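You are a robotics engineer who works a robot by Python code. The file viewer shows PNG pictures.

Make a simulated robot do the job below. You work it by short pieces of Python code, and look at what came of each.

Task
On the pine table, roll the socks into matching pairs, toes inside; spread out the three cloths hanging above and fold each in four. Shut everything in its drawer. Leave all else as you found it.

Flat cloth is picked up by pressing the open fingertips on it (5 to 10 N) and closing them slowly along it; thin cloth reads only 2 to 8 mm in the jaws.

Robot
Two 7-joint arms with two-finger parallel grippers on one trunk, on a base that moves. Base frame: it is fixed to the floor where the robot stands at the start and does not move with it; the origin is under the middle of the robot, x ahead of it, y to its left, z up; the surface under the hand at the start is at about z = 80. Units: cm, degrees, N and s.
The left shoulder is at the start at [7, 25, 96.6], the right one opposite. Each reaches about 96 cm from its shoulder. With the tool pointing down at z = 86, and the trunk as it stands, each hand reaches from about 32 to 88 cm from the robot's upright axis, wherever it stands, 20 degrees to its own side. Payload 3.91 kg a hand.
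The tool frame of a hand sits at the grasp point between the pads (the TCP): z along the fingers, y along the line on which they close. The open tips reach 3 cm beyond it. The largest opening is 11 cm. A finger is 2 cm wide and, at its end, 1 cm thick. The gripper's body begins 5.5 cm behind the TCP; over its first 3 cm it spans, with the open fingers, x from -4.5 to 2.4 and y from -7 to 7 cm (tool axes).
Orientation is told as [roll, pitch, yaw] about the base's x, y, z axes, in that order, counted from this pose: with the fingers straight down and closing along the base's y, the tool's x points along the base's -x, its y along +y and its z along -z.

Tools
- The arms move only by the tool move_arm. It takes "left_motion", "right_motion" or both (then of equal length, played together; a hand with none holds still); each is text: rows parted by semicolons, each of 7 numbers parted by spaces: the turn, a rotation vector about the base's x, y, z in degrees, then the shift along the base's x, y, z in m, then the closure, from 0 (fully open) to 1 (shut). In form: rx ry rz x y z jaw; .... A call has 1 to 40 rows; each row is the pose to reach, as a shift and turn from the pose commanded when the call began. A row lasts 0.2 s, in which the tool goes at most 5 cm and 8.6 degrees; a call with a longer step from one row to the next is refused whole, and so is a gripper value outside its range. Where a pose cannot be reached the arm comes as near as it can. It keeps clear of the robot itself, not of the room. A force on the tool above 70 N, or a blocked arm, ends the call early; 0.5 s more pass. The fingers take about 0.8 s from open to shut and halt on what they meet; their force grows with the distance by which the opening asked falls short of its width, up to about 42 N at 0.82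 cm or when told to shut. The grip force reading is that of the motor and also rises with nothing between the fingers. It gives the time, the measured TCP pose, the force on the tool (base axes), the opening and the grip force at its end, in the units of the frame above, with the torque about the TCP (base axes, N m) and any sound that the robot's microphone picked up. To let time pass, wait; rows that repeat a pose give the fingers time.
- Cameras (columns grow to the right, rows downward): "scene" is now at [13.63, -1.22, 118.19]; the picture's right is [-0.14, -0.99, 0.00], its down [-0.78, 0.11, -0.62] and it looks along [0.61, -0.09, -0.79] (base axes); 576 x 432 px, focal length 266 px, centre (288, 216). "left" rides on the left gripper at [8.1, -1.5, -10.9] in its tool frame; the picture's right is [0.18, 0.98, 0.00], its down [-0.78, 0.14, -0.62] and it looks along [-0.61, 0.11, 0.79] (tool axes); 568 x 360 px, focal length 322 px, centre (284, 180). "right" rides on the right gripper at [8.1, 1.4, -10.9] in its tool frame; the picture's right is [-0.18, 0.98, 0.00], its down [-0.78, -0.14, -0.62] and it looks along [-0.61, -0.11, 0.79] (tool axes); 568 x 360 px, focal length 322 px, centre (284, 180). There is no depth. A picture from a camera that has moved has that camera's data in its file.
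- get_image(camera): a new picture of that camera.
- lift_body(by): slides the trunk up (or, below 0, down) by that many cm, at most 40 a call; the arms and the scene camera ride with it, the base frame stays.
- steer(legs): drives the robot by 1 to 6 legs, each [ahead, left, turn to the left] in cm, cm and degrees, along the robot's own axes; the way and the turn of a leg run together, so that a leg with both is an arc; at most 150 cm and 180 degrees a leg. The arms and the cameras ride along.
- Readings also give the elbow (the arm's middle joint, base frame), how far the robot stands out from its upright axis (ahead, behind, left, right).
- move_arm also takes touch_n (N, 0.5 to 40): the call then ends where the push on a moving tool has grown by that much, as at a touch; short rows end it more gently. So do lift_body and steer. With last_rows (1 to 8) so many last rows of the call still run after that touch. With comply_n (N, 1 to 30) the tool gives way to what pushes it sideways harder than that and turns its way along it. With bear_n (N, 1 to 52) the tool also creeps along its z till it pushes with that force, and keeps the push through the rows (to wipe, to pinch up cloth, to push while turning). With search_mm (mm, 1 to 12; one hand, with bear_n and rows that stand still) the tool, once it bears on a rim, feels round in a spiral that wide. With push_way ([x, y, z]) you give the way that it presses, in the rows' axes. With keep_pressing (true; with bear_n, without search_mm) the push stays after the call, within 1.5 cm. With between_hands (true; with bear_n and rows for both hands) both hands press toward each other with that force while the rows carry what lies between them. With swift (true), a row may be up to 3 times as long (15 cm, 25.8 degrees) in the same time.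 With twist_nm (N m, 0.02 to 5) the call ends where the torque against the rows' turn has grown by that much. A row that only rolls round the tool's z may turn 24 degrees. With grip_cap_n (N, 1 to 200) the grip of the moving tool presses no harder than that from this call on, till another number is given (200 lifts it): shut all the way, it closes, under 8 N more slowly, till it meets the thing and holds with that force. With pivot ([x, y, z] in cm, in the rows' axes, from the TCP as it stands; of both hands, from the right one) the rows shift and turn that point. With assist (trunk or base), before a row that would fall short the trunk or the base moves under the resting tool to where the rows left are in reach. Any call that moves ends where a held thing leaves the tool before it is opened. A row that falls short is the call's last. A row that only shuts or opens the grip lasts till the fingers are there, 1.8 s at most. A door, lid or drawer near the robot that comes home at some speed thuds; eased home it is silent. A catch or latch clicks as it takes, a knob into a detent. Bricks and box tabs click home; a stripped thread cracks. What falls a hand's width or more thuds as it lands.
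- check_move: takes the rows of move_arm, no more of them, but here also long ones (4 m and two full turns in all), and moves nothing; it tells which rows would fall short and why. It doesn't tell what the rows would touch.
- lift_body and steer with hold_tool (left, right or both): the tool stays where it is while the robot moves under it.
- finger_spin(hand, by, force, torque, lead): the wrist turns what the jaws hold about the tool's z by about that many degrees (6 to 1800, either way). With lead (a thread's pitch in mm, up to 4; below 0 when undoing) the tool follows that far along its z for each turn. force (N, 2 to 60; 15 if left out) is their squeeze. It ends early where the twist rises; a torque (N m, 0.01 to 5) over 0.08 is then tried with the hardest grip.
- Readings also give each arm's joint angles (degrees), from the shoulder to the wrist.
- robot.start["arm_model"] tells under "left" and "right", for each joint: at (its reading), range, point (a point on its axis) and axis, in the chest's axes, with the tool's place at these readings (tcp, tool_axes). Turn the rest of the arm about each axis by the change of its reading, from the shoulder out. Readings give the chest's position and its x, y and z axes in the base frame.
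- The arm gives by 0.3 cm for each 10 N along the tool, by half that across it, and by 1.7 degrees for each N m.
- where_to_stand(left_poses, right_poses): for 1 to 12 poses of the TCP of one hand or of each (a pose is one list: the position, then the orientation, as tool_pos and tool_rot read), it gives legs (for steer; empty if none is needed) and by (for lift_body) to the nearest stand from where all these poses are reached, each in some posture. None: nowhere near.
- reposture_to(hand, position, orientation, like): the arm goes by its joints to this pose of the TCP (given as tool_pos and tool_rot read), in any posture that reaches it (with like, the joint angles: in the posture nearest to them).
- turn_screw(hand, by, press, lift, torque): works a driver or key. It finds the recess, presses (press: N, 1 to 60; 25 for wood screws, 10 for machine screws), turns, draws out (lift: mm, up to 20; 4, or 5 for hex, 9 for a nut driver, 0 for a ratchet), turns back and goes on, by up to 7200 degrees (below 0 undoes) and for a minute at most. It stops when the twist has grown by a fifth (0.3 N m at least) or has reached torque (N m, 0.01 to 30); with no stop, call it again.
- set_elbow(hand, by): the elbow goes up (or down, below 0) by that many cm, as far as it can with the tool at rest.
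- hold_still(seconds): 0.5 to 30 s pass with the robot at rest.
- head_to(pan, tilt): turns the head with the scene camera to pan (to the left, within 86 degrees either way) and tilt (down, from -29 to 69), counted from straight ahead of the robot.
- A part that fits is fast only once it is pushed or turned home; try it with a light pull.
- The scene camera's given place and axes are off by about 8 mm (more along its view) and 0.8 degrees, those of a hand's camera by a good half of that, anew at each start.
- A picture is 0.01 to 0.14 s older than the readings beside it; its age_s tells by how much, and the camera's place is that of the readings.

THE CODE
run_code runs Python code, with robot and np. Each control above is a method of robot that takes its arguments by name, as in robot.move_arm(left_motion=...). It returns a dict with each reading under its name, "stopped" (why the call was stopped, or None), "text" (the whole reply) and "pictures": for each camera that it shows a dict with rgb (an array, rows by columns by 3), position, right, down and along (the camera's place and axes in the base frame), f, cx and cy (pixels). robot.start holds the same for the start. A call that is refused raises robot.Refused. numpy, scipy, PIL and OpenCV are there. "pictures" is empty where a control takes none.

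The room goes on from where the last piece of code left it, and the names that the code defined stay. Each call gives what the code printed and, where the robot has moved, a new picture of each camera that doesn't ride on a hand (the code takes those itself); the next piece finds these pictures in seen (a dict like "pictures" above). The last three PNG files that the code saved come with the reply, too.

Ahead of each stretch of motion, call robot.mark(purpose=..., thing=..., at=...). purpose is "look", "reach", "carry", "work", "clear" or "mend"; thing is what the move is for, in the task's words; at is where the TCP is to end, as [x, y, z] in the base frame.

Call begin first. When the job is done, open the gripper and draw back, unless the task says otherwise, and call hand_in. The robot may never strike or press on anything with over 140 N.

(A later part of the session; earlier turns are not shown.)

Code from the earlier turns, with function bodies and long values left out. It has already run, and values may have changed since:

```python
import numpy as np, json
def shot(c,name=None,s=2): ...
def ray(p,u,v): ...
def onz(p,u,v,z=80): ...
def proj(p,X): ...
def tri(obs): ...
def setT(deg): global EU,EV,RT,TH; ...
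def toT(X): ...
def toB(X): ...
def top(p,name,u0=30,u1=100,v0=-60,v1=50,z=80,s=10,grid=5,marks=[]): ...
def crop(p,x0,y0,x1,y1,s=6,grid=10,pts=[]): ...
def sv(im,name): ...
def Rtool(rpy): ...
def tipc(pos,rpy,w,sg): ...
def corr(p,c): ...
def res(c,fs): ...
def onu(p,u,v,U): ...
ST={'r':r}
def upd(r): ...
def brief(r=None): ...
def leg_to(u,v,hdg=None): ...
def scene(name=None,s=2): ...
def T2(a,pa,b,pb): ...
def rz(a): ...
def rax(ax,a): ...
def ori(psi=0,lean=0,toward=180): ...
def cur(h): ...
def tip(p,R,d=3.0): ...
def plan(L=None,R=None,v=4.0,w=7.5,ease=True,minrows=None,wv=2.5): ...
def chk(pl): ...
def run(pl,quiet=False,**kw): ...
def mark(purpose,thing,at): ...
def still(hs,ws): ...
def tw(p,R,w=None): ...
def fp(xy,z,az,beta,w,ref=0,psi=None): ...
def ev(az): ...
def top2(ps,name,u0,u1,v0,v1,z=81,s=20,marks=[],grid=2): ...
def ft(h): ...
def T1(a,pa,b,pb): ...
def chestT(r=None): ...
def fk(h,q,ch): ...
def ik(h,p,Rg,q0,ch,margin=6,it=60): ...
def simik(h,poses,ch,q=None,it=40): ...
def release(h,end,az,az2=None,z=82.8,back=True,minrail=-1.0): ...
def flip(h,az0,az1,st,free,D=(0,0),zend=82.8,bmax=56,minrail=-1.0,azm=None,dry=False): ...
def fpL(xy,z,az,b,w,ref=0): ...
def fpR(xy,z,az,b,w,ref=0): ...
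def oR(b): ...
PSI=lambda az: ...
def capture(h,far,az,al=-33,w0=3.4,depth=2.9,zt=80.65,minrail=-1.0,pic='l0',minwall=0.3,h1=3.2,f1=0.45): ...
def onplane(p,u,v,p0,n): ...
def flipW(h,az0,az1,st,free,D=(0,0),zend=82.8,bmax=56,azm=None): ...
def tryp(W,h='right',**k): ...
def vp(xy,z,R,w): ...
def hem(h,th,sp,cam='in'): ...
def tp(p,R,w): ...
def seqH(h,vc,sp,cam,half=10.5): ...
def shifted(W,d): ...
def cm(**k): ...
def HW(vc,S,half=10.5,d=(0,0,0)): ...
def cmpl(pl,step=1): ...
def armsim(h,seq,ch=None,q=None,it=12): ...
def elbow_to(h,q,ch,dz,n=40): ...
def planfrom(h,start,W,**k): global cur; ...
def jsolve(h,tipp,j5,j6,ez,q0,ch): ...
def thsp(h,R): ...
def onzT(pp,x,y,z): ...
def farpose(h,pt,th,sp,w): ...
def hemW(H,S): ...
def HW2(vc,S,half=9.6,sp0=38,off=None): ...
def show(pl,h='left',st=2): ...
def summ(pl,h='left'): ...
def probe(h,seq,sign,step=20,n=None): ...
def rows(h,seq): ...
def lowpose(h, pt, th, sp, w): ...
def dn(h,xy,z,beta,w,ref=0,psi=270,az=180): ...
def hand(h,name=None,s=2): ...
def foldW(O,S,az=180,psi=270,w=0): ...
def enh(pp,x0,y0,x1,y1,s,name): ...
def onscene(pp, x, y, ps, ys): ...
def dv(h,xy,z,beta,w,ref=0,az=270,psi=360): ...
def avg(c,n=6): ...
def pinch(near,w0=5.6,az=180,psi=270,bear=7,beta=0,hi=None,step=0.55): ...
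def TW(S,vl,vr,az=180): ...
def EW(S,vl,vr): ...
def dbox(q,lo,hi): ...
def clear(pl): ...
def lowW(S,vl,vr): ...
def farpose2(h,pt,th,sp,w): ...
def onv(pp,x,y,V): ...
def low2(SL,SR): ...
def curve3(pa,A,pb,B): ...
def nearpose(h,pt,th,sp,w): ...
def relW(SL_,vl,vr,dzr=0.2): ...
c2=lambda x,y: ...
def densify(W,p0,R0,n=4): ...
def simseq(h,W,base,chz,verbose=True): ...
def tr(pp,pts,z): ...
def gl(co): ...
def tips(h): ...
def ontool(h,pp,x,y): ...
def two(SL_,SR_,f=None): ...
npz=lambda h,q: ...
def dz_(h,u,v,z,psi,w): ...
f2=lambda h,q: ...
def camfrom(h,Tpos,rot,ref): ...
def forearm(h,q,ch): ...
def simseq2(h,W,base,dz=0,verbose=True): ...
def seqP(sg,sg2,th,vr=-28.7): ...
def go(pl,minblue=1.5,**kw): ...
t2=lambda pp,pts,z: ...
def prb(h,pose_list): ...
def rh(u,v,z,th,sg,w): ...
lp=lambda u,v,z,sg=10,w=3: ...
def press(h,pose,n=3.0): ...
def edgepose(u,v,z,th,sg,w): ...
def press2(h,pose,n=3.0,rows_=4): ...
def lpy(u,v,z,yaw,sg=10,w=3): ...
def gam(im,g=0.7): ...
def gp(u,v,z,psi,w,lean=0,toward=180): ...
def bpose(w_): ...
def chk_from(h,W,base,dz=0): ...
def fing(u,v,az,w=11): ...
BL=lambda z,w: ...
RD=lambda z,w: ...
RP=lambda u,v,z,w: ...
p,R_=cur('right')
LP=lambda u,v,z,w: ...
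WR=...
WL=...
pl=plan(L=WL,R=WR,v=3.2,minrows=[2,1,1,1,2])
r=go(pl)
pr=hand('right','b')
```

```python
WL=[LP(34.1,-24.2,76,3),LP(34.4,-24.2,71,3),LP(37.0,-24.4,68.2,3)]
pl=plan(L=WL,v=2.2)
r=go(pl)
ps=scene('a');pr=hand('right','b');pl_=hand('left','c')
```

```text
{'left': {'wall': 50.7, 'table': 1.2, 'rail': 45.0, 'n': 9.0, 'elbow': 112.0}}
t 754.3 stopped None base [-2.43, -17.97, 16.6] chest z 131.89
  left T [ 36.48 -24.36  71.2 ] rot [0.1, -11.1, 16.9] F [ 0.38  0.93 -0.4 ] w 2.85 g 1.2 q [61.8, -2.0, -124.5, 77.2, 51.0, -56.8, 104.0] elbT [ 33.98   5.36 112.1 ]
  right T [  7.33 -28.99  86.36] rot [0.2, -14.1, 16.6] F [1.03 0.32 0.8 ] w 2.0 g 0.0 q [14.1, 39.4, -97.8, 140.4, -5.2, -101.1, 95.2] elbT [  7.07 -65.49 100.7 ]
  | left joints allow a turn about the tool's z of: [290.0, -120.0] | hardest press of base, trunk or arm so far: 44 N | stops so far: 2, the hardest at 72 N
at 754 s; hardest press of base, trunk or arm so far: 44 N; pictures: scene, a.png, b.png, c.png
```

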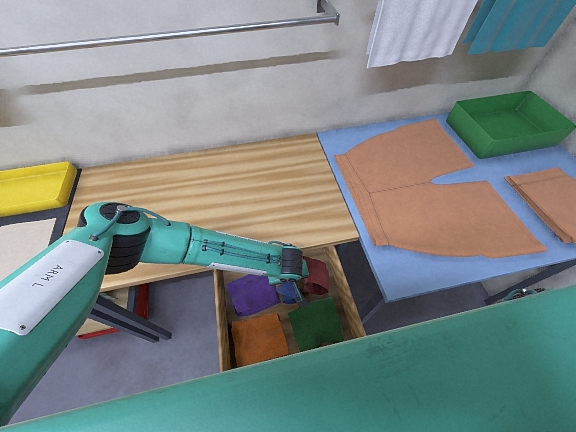

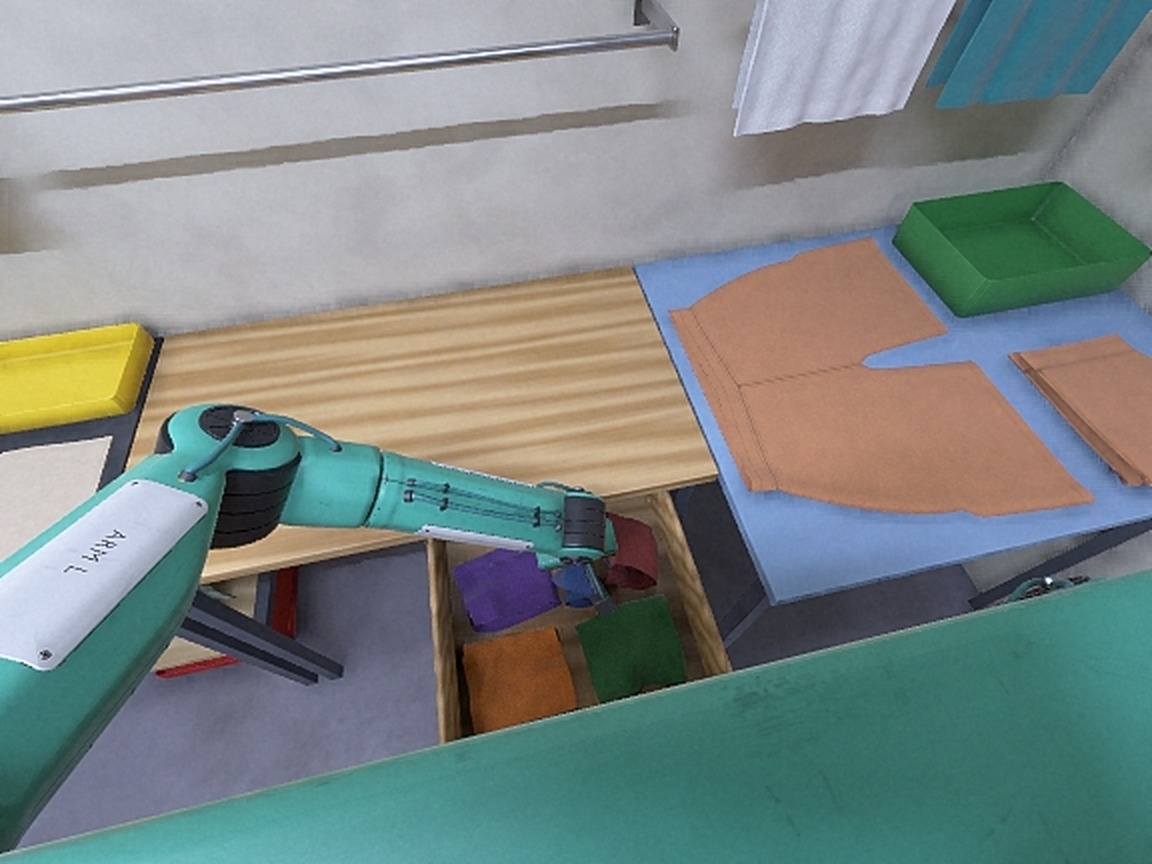

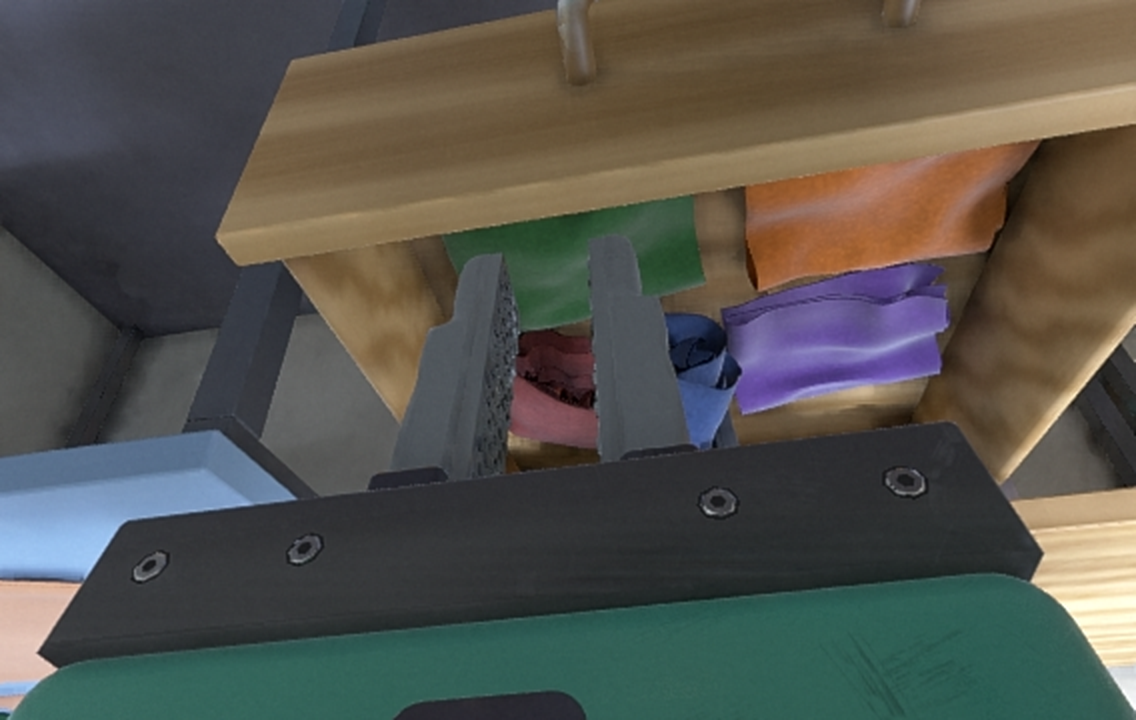

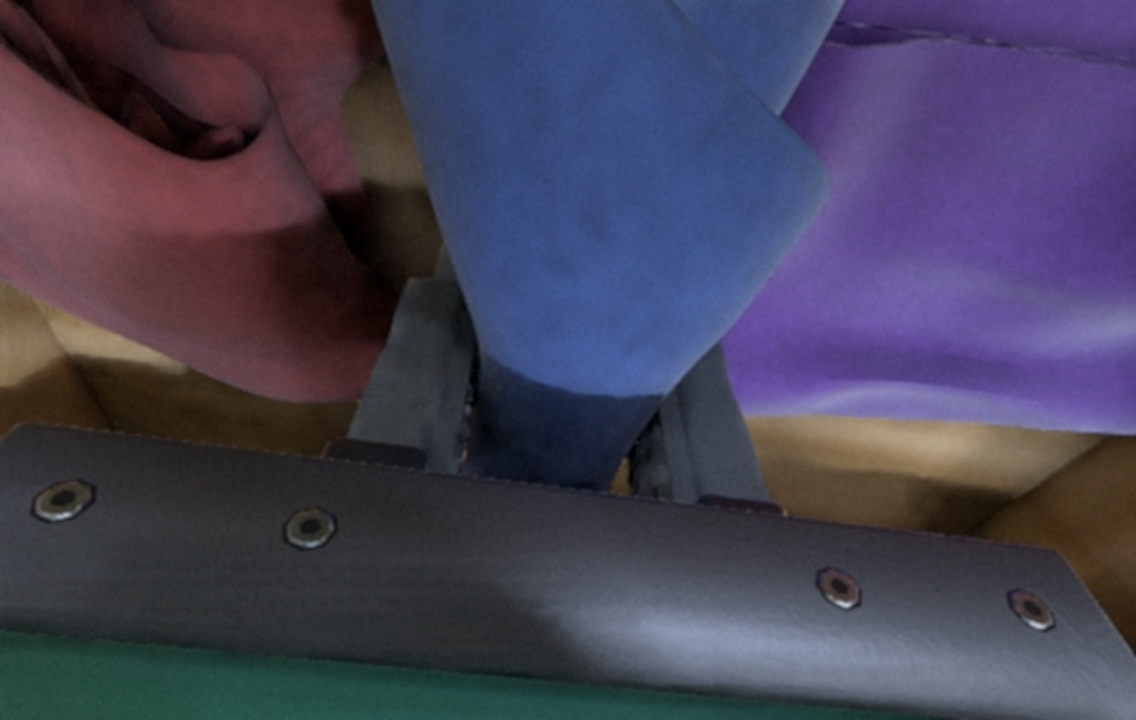

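```python
pl=plan(L=[LP(37.1,-25.5,67.4,3),LP(37.1,-26.0,66.55,3)],v=0.9)
r=go(pl,touch_n=5,quiet=True);print(r['stopped'],r['left_contact_force'],ft('left'))
mark('clear','blue sock roll',LP(35,-26,78,9.4)[0])
pl=plan(L=[LP(37.1,-26.1,66.7,6),LP(37.1,-26.2,67.0,9.3)],wv=1.1,ease=False)
r=go(pl)
ps=scene('a');pr=hand('right','b');pl_=hand('left','c')
```

```text
{'left': {'wall': 50.6, 'table': 1.1, 'rail': 49.4, 'n': 4.0, 'elbow': 110.6}}
None [-0.2, 1.6, 2.3] [ 37.1  -26.01  66.55]
{'left': {'wall': 50.6, 'table': 1.4, 'rail': 50.0, 'n': 6.0, 'elbow': 110.8}}
t 757.9 stopped None base [-2.43, -17.97, 16.6] chest z 131.84
  left T [ 36.49 -26.25  69.91] rot [0.1, -10.8, 16.8] F [0.11 1.43 0.  ] w 9.35 g 0.2 q [60.2, -5.0, -124.7, 72.3, 52.6, -55.7, 102.3] elbT [ 33.26   3.29 111.1 ]
  right T [  7.33 -28.99  86.37] rot [0.2, -14.1, 16.6] F [0.87 0.47 0.7 ] w 2.0 g 0.1 q [14.1, 39.4, -97.8, 140.4, -5.2, -101.2, 95.2] elbT [  7.1  -65.41 100.6 ]
  | left joints allow a turn about the tool's z of: [280.0, -120.0] | hardest press of base, trunk or arm so far: 44 N | stops so far: 2, the hardest at 72 N
at 758 s; hardest press of base, trunk or arm so far: 44 N; pictures: scene, a.png, b.png, c.png
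```

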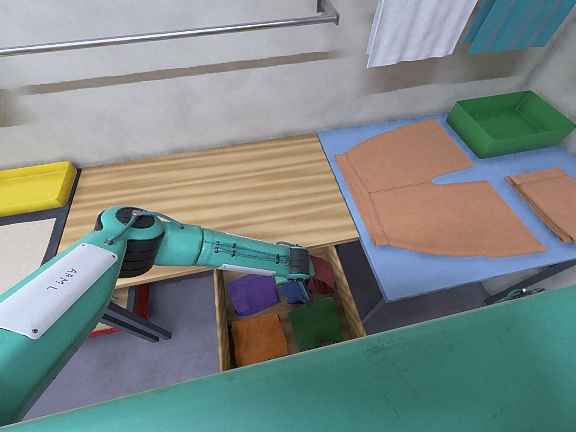

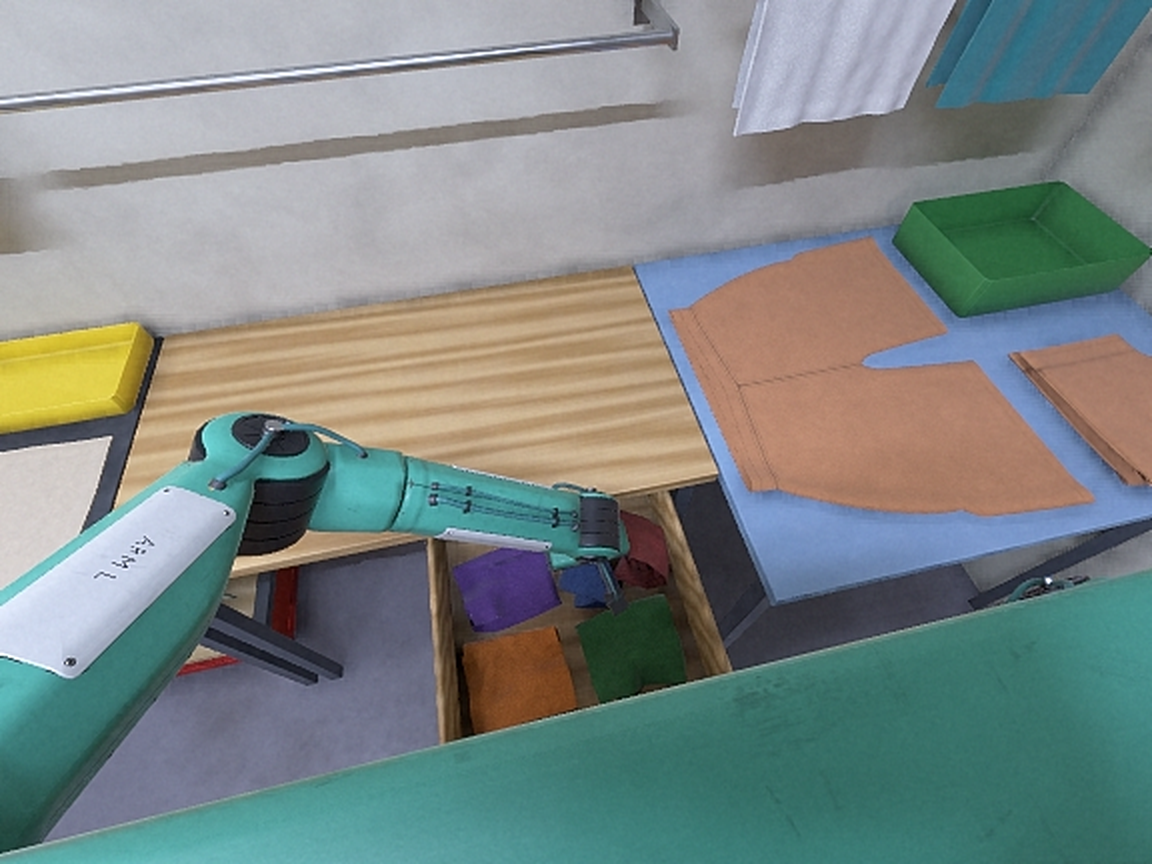

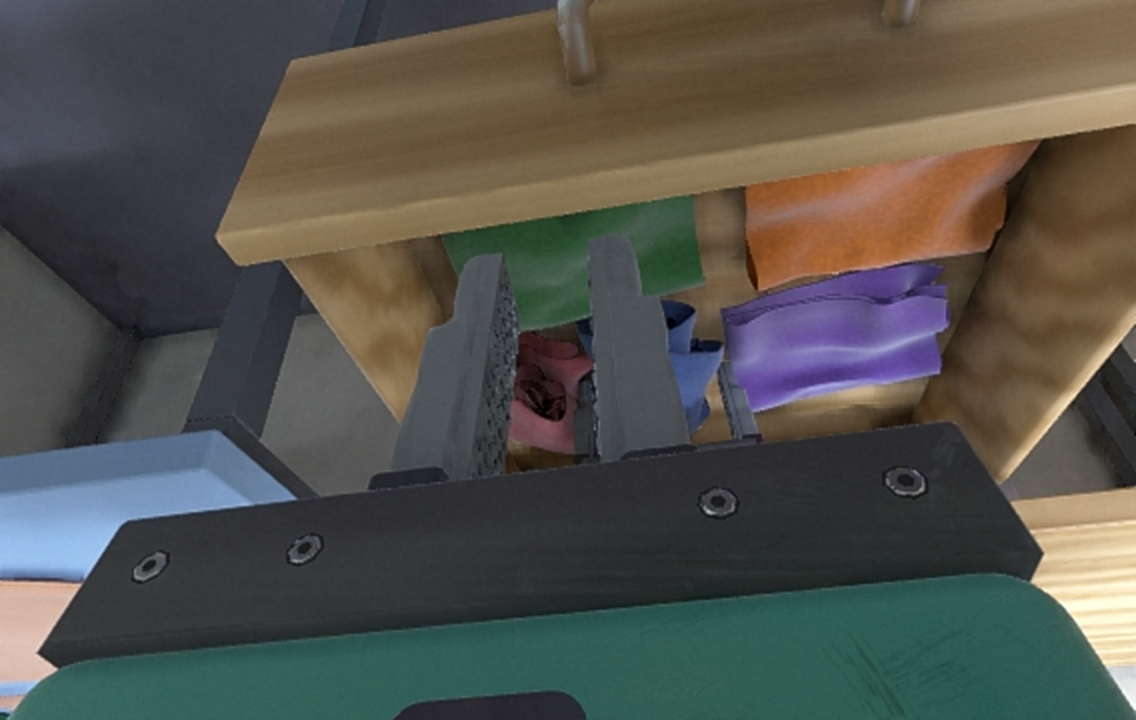

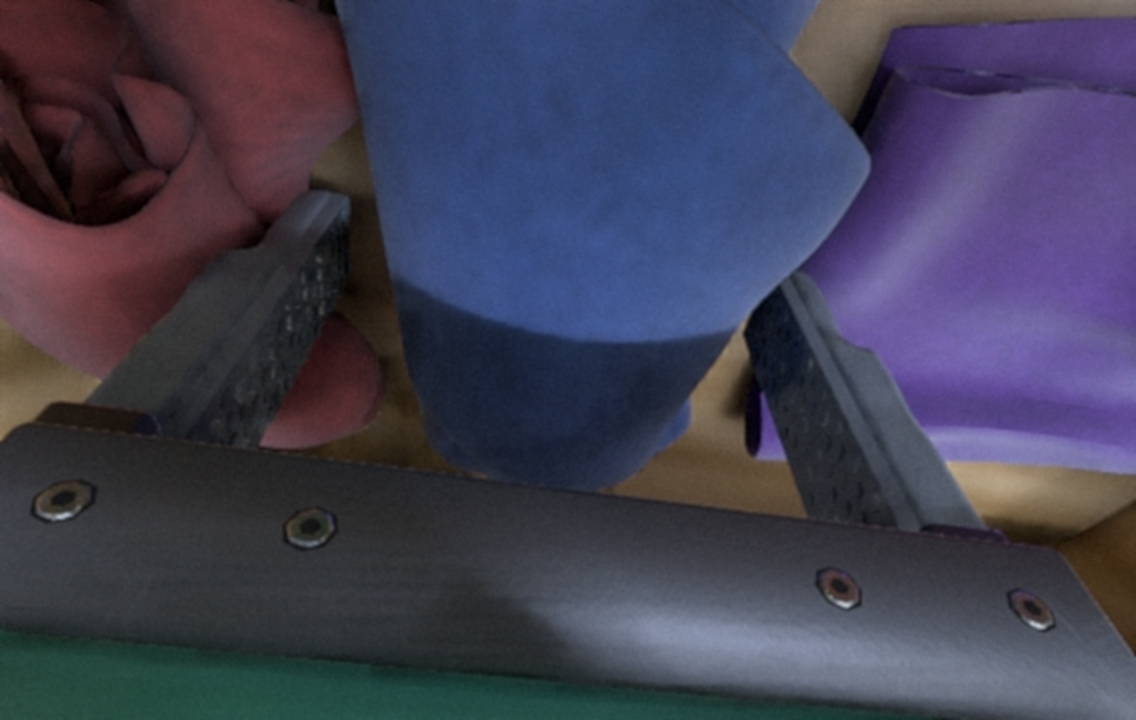

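```python
WL=[LP(37.0,-25.6,67.6,9.0),LP(36.2,-25.3,71.5,9.2),LP(34.3,-24.8,78,9.6),gp(28,-15,86,352,10,11,175),gp(24,2,91,335,11,10,160)]
pl=plan(L=WL,v=3.0,minrows=[1.5,2.5,1,1,1])
print(summ(pl,'left'))
mark('clear','blue sock roll',WL[-1][0])
r=go(pl)
ps=scene('a');pr=hand('right');pl_=hand('left','c')
sv(gam(crop(ps,215,240,365,375,s=7)),'b')
```

```text
end q [  92.   41. -139.  142.   38.  -62.   91.] elb 111..132 j5 38..54 maxstep 6 err 0.0
{'left': {'wall': 50.6, 'table': 1.2, 'rail': 46.5, 'n': 19.0, 'elbow': 111.2}}
t 763.0 stopped None base [-2.43, -17.97, 16.6] chest z 131.84
  left T [23.5   2.22 93.93] rot [0.9, -10.2, -8.1] F [0.26 1.91 0.9 ] w 10.95 g 0.0 q [79.8, 48.7, -125.5, 142.6, 38.9, -70.5, 81.7] elbT [ 26.25  37.43 125.79]
  right T [  7.3  -28.88  86.41] rot [0.2, -14.1, 16.6] F [0.95 0.03 0.4 ] w 2.0 g 0.1 q [14.2, 39.4, -97.8, 140.4, -5.1, -101.1, 95.2] elbT [  7.09 -65.5  100.61]
  | left joints allow a turn about the tool's z of: [270.0, -190.0] | hardest press of base, trunk or arm so far: 44 N | stops so far: 2, the hardest at 72 N
at 763 s; hardest press of base, trunk or arm so far: 44 N; pictures: scene, a.png, c.png, b.png
```

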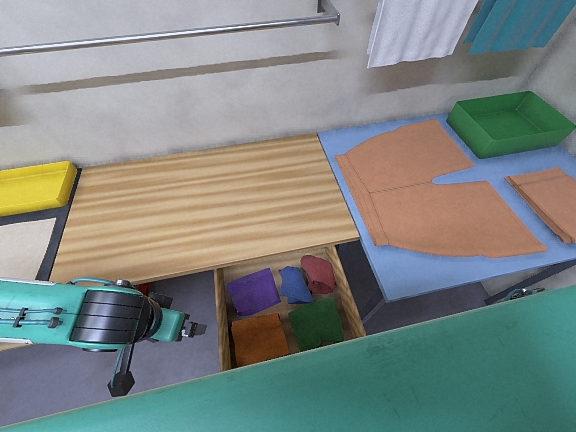

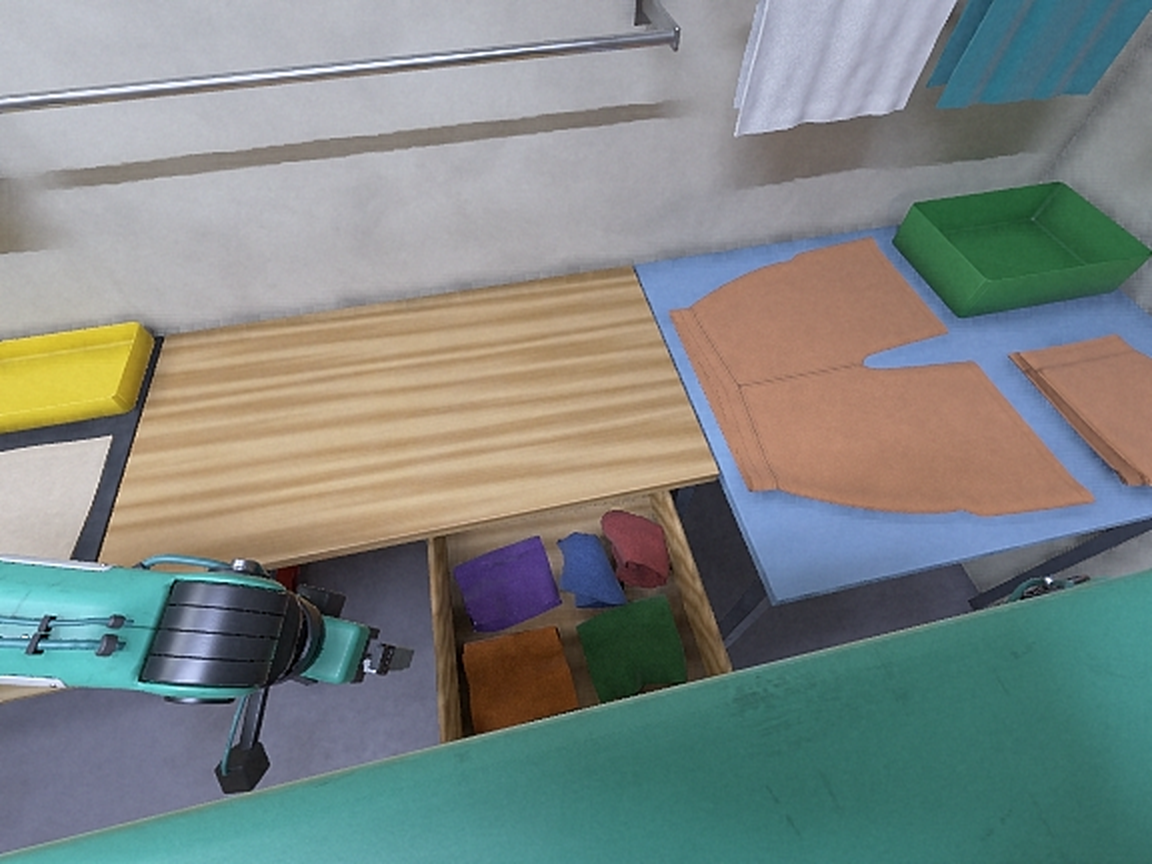

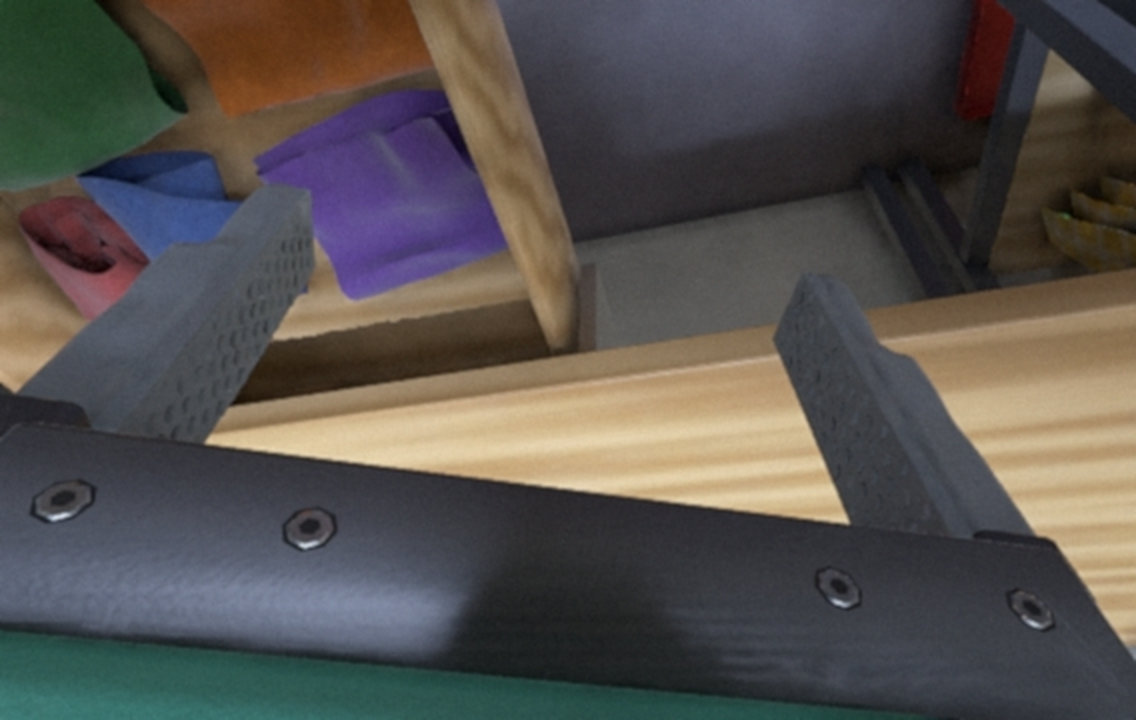

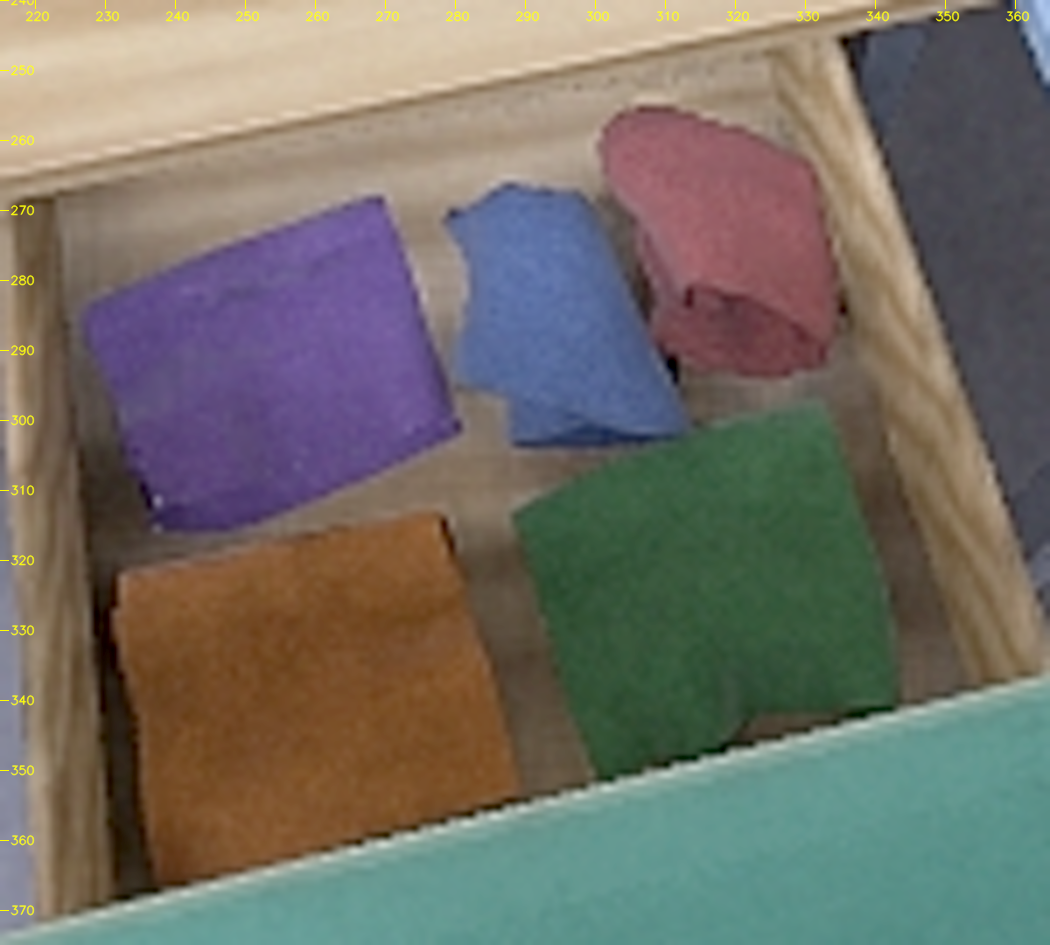

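```python
def avg(cam,n=8):
    P=[shot(cam,None,2) for _ in range(n)];p=dict(P[0]);p['rgb']=np.mean([x['rgb'].astype(float) for x in P],0).astype(np.uint8);return p
pa=avg('scene');c=crop(pa,280,290,355,360,s=14,grid=0).astype(float);c=np.clip((c-15)*2.6,0,255).astype(np.uint8);sv(c,'a')
pb=avg('left',4);sv(gam(crop(pb,0,0,270,180,s=4),0.6),'b')
pc=avg('right',4);sv(gam(crop(pc,200,60,530,240,s=3),0.7)[::-1,::-1].copy(),'c')
```

```text
at 763 s; hardest press of base, trunk or arm so far: 44 N; pictures: a.png, b.png, c.png
```

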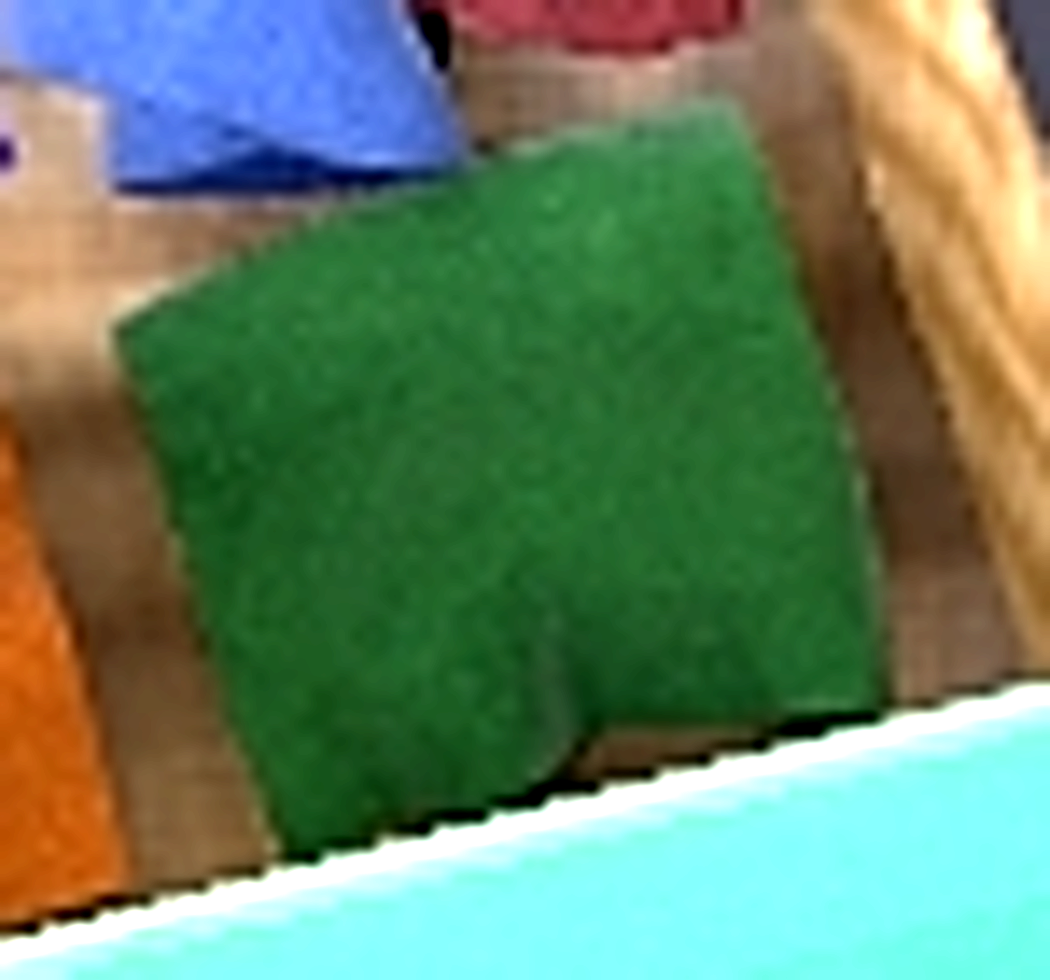

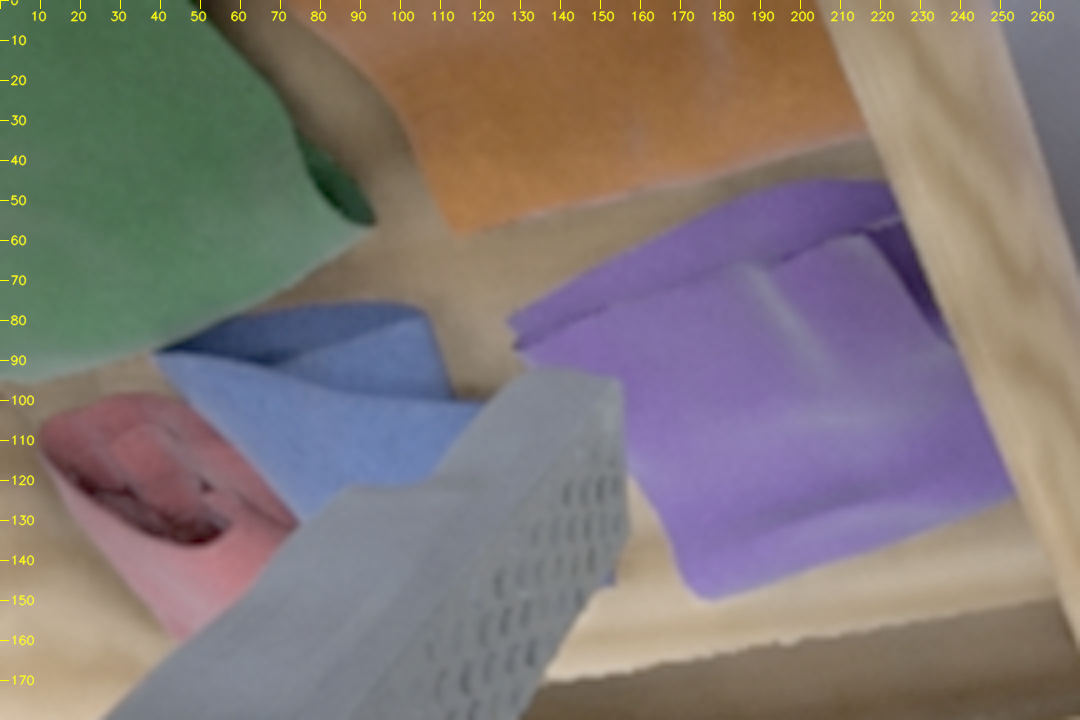

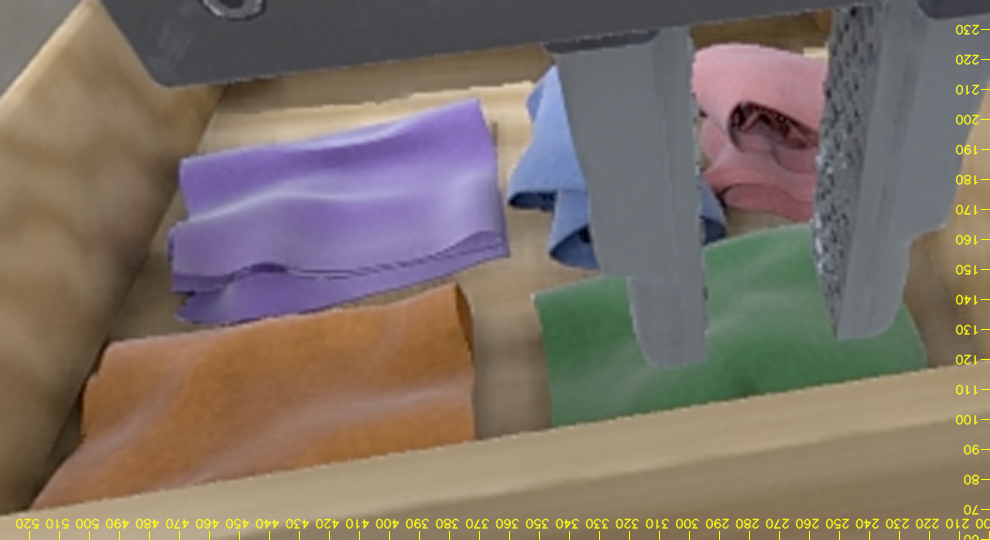

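```python
PS=lambda u,z,lean,v=-22.5,w=2,tw=190:gp(u,v,z,-360,w,lean,tw)
W1=[PS(5.5,80,20,-26),PS(6,75.3,28,-23),PS(8,74.6,30)]
W2=[PS(20,74.6,36),PS(32,74.6,40),PS(39.5,74.6,40),PS(40.8,74.6,40)]
simseq2('right',W1+W2,toT(np.r_[ST['r']['robot x, y, heading'][:2],0])[:2])
pl=plan(R=W1+W2,v=2.5);print(robot.check_move(right_motion=rows('right',pl['right']))['text'])
for w_ in (W1[-1],W2[-1]):
    p,R_,w=w_
    print('tip corners',[np.round(p+R_@[x,0,3],2) for x in(-1,1)],'housing',[np.round(p+R_@[x,0,-5.5],1) for x in(-4.5,2.4)],'cam',np.round(p+R_@[10,0,-9.5],1),'wrist',np.round(p-19*R_[:,2],1))
print(onzT(pr,235,240,77.2),onzT(pr,1130,90,77.2),onzT(pr,245,265,77.2))
```

```text
[  5.5 -26.   80. ] [  10.   36. -103.  133.  -17.  -96.   99.] el [  5. -64.  99.] err 0.0 j6 -96 blue 17.6
   [  6.  -23.   75.3] [   9.   31. -105.  122.  -27.  -91.  103.] el [  4. -61.  97.] err 0.0 j6 -91 blue 16.8
   [  8.  -22.5  74.6] [  10.   31. -105.  120.  -27.  -89.  103.] el [  5. -60.  97.] err 0.0 j6 -89 blue 16.1
   [ 20.  -22.5  74.6] [ 19.  32. -99. 117. -22. -82. 101.] el [ 11. -61.  99.] err 0.0 j6 -82 blue 13.3
   [ 32.  -22.5  74.6] [ 28.  32. -94. 110. -14. -73.  98.] el [ 16. -61. 101.] err 0.0 j6 -73 blue 10.6
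   [ 39.5 -22.5  74.6] [ 33.  30. -91. 103.  -7. -67.  95.] el [ 19. -60. 102.] err 0.0 j6 -67 blue 10.6
   [ 40.8 -22.5  74.6] [ 34.  30. -90. 102.  -6. -66.  94.] el [ 20. -60. 102.] err 0.0 j6 -66 blue 11.0
every row is in reach
tip corners [array([  8.87, -22.52,  75.09]), array([  7.13, -22.48,  74.11])] housing [array([  7.7, -23.3,  84.2]), array([  1.7, -23.2,  80.8])] cam [ -6.9 -23.4  80.5] wrist [ -2.8 -24.4  93.7]
tip corners [array([ 41.57, -22.54,  75.23]), array([ 40.03, -22.46,  73.97])] housing [array([ 38.9, -23.6,  84. ]), array([ 33.6, -23.4,  79.6])] cam [ 25.2 -23.5  77.8] wrist [ 26.9 -25.   91.5]
[  9.79 -40.24  77.2 ] [ 10.09 -11.24  77.2 ] [ 10.93 -40.53  77.2 ]
at 763 s; hardest press of base, trunk or arm so far: 44 N; pictures: scene
```

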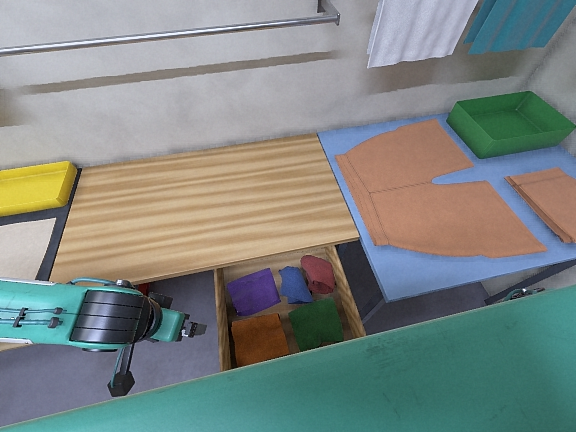

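```python
PS=lambda u,z,lean,v=-22.5,w=2,tw=180:gp(u,v,z,-360,w,lean,tw)
W1=[PS(5.3,80,20,-26),PS(6,75.4,28,-23),PS(8,74.6,30)]
mark('reach','drawer',W1[-1][0])
r=go(plan(R=W1,v=2.8,w=5),quiet=True,mintab=-1)
W2=[PS(9.8,74.6,31),PS(13,74.6,33),PS(22,74.6,37),PS(33,74.6,40),PS(37.5,74.6,40)]
mark('work','drawer',PS(40.8,74.6,40)[0])
pl=plan(R=W2,v=2.6,minrows=[2.5,2,1,1,2.5])
r=go(pl,mintab=-6)
ps=scene('a');pr=hand('right','b');pl_=hand('left','c')
```

```text
blue 15.5
{'right': {'wall': 81.5, 'table': 7.2, 'rail': 72.6, 'n': 6.0, 'elbow': 96.1}}
blue 10.5
{'right': {'wall': 55.0, 'table': 1.1, 'rail': 56.2, 'n': 16.0, 'elbow': 96.2}}
t 769.0 stopped None base [-2.43, -17.97, 16.6] chest z 131.78
  left T [23.47  2.24 93.93] rot [0.9, -10.2, -8.1] F [0.5  1.31 0.4 ] w 10.95 g 0.1 q [79.8, 48.7, -125.5, 142.7, 38.9, -70.6, 81.8] elbT [ 26.25  37.43 125.79]
  right T [ 35.49 -22.54  76.9 ] rot [-0.3, -40.0, 16.9] F [-2.15  0.85  0.  ] w 1.98 g 0.1 q [31.5, 27.4, -91.3, 104.4, -9.5, -77.6, 93.2] elbT [ 18.46 -58.18 100.71]
  | right joints allow a turn about the tool's z of: [140.0, -310.0] | hardest press of base, trunk or arm so far: 44 N | stops so far: 2, the hardest at 72 N
at 769 s; hardest press of base, trunk or arm so far: 44 N; pictures: scene, a.png, b.png, c.png
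```

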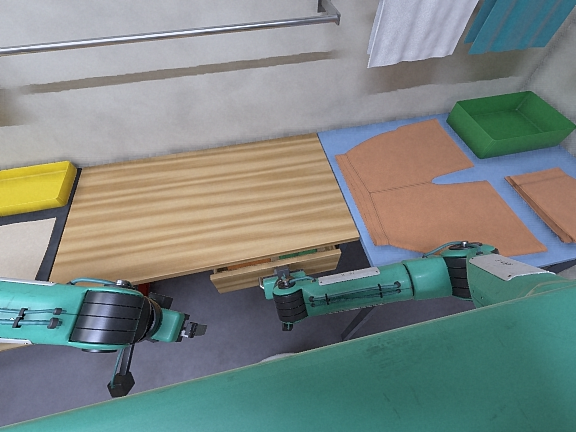

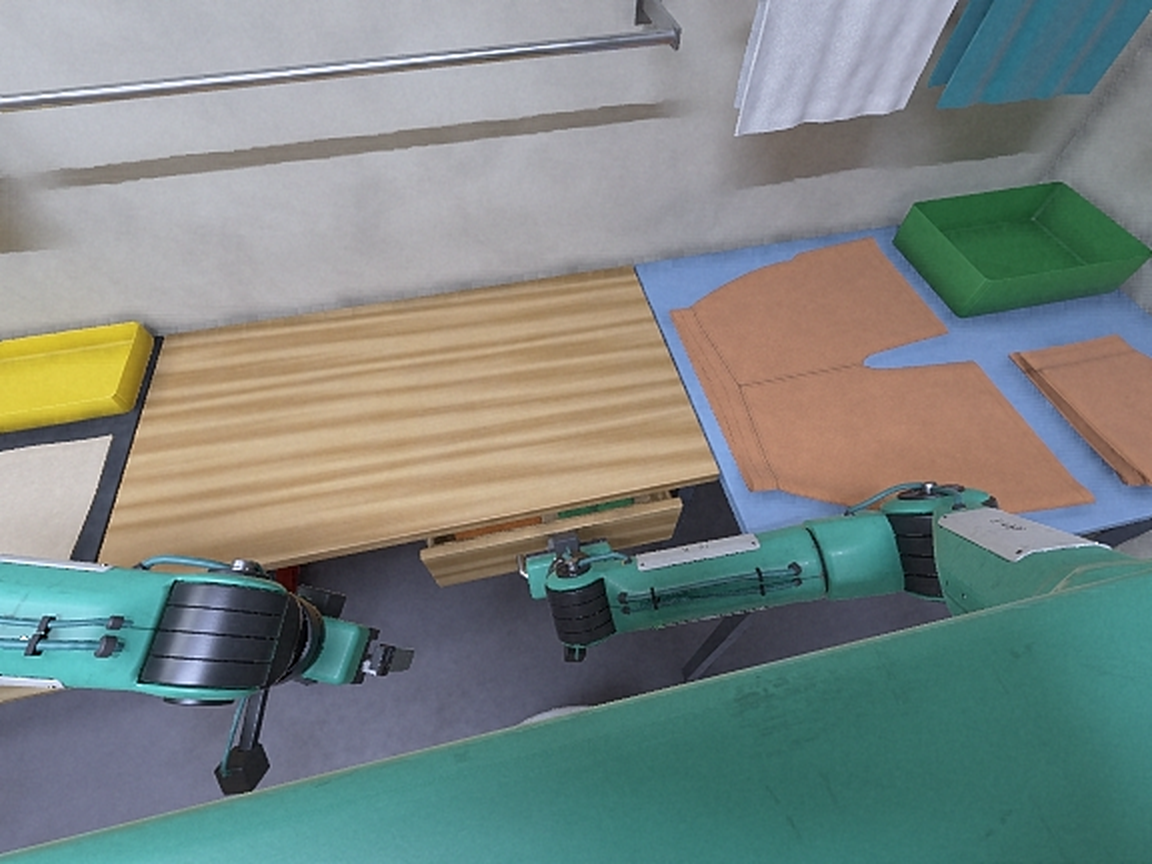

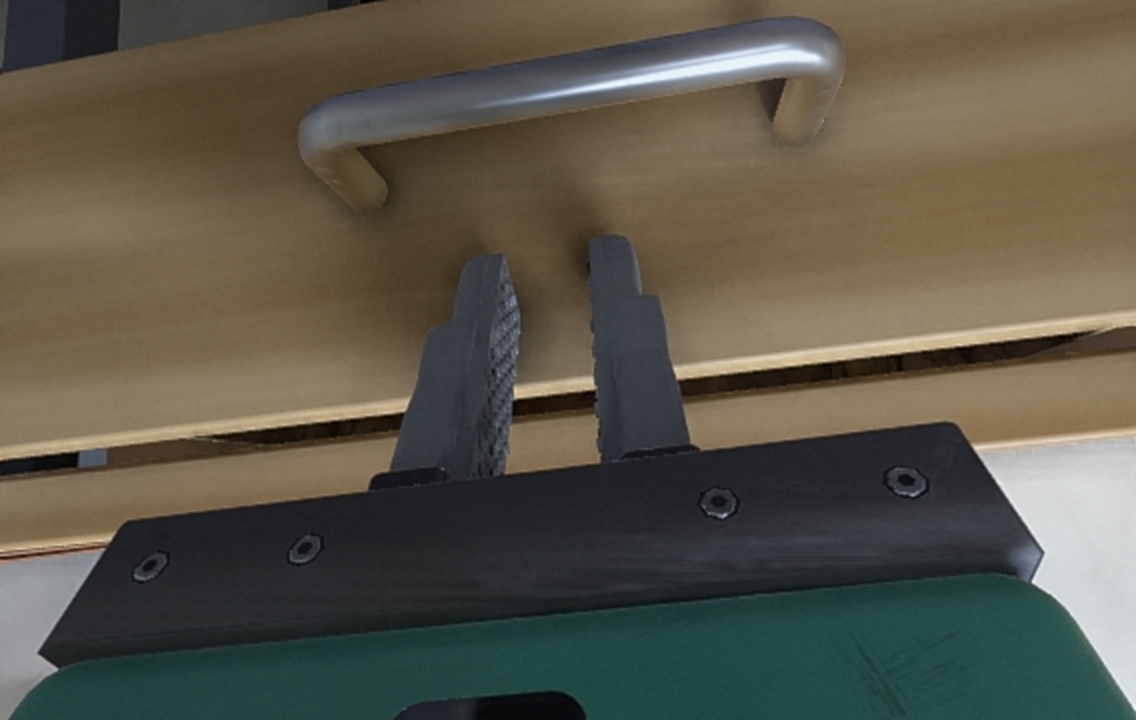

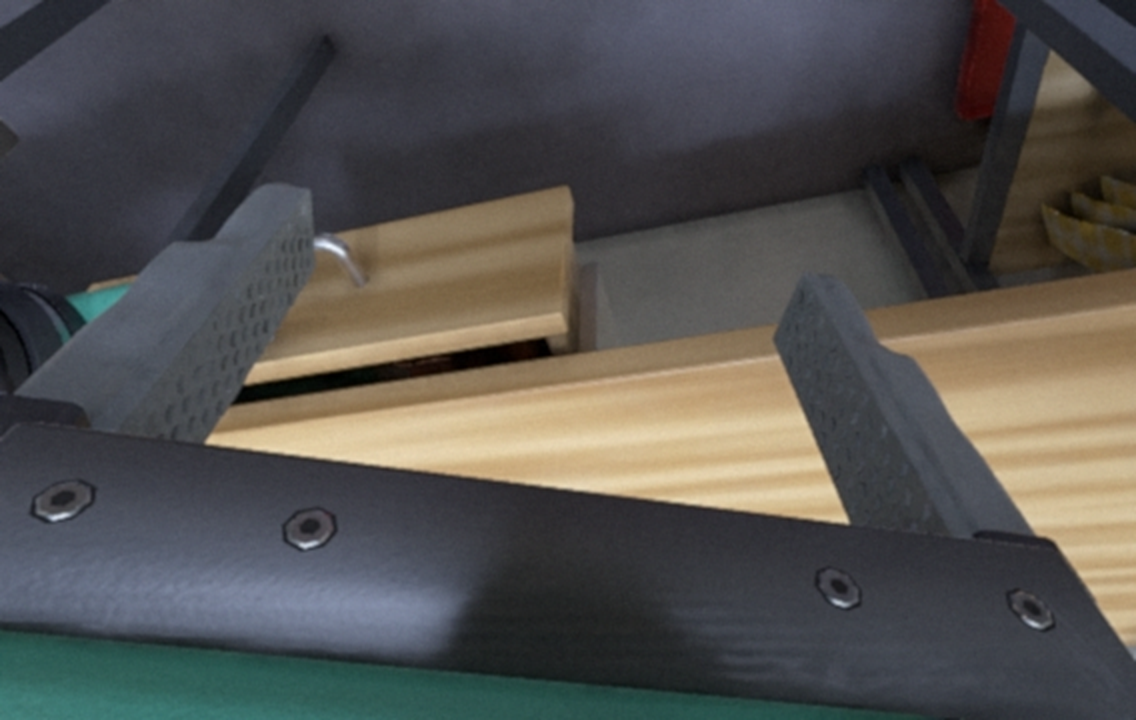

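```python
pl=plan(R=[PS(40.0,74.6,40),PS(41.9,74.6,40)],minrows=[5,7],ease=False)
r=go(pl,mintab=-6,touch_n=7)
print(ft('right'))
ps=scene('a');pr=hand('right','b');pl_=hand('left','c')
```

```text
blue 10.8
{'right': {'wall': 50.6, 'table': 4.2, 'rail': 52.6, 'n': 12.0, 'elbow': 100.9}}
t 771.8 stopped stopped in row 10 (right hand): the force on the tool changed by as much as was asked; the commanded pose now lies on the row's line, as far along as the tool got base [-2.43, -17.97, 16.6] chest z 131.79
  left T [23.48  2.23 93.94] rot [0.9, -10.2, -8.1] F [0.09 1.33 0.2 ] w 10.95 g 0.2 q [79.8, 48.7, -125.5, 142.7, 38.9, -70.6, 81.8] elbT [ 26.25  37.43 125.79]
  right T [ 38.98 -22.57  76.94] rot [0.4, -40.0, 16.5] F [-3.26 -0.07  1.3 ] w 2.0 g 0.1 q [33.0, 26.8, -88.9, 101.2, -6.9, -74.2, 91.1] elbT [ 19.52 -57.83 101.22]
  | right joints allow a turn about the tool's z of: [150.0, -310.0] | heard: thud | hardest press of base, trunk or arm so far: 44 N | stops so far: 2, the hardest at 72 N | stopped in row 10 (right hand): the force on the tool changed by as much as was asked; the commanded pose now lies on the row's line, as far along as the tool got
[ 40.91 -22.56  74.64]
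at 772 s; hardest press of base, trunk or arm so far: 44 N; pictures: scene, a.png, b.png, c.png
```

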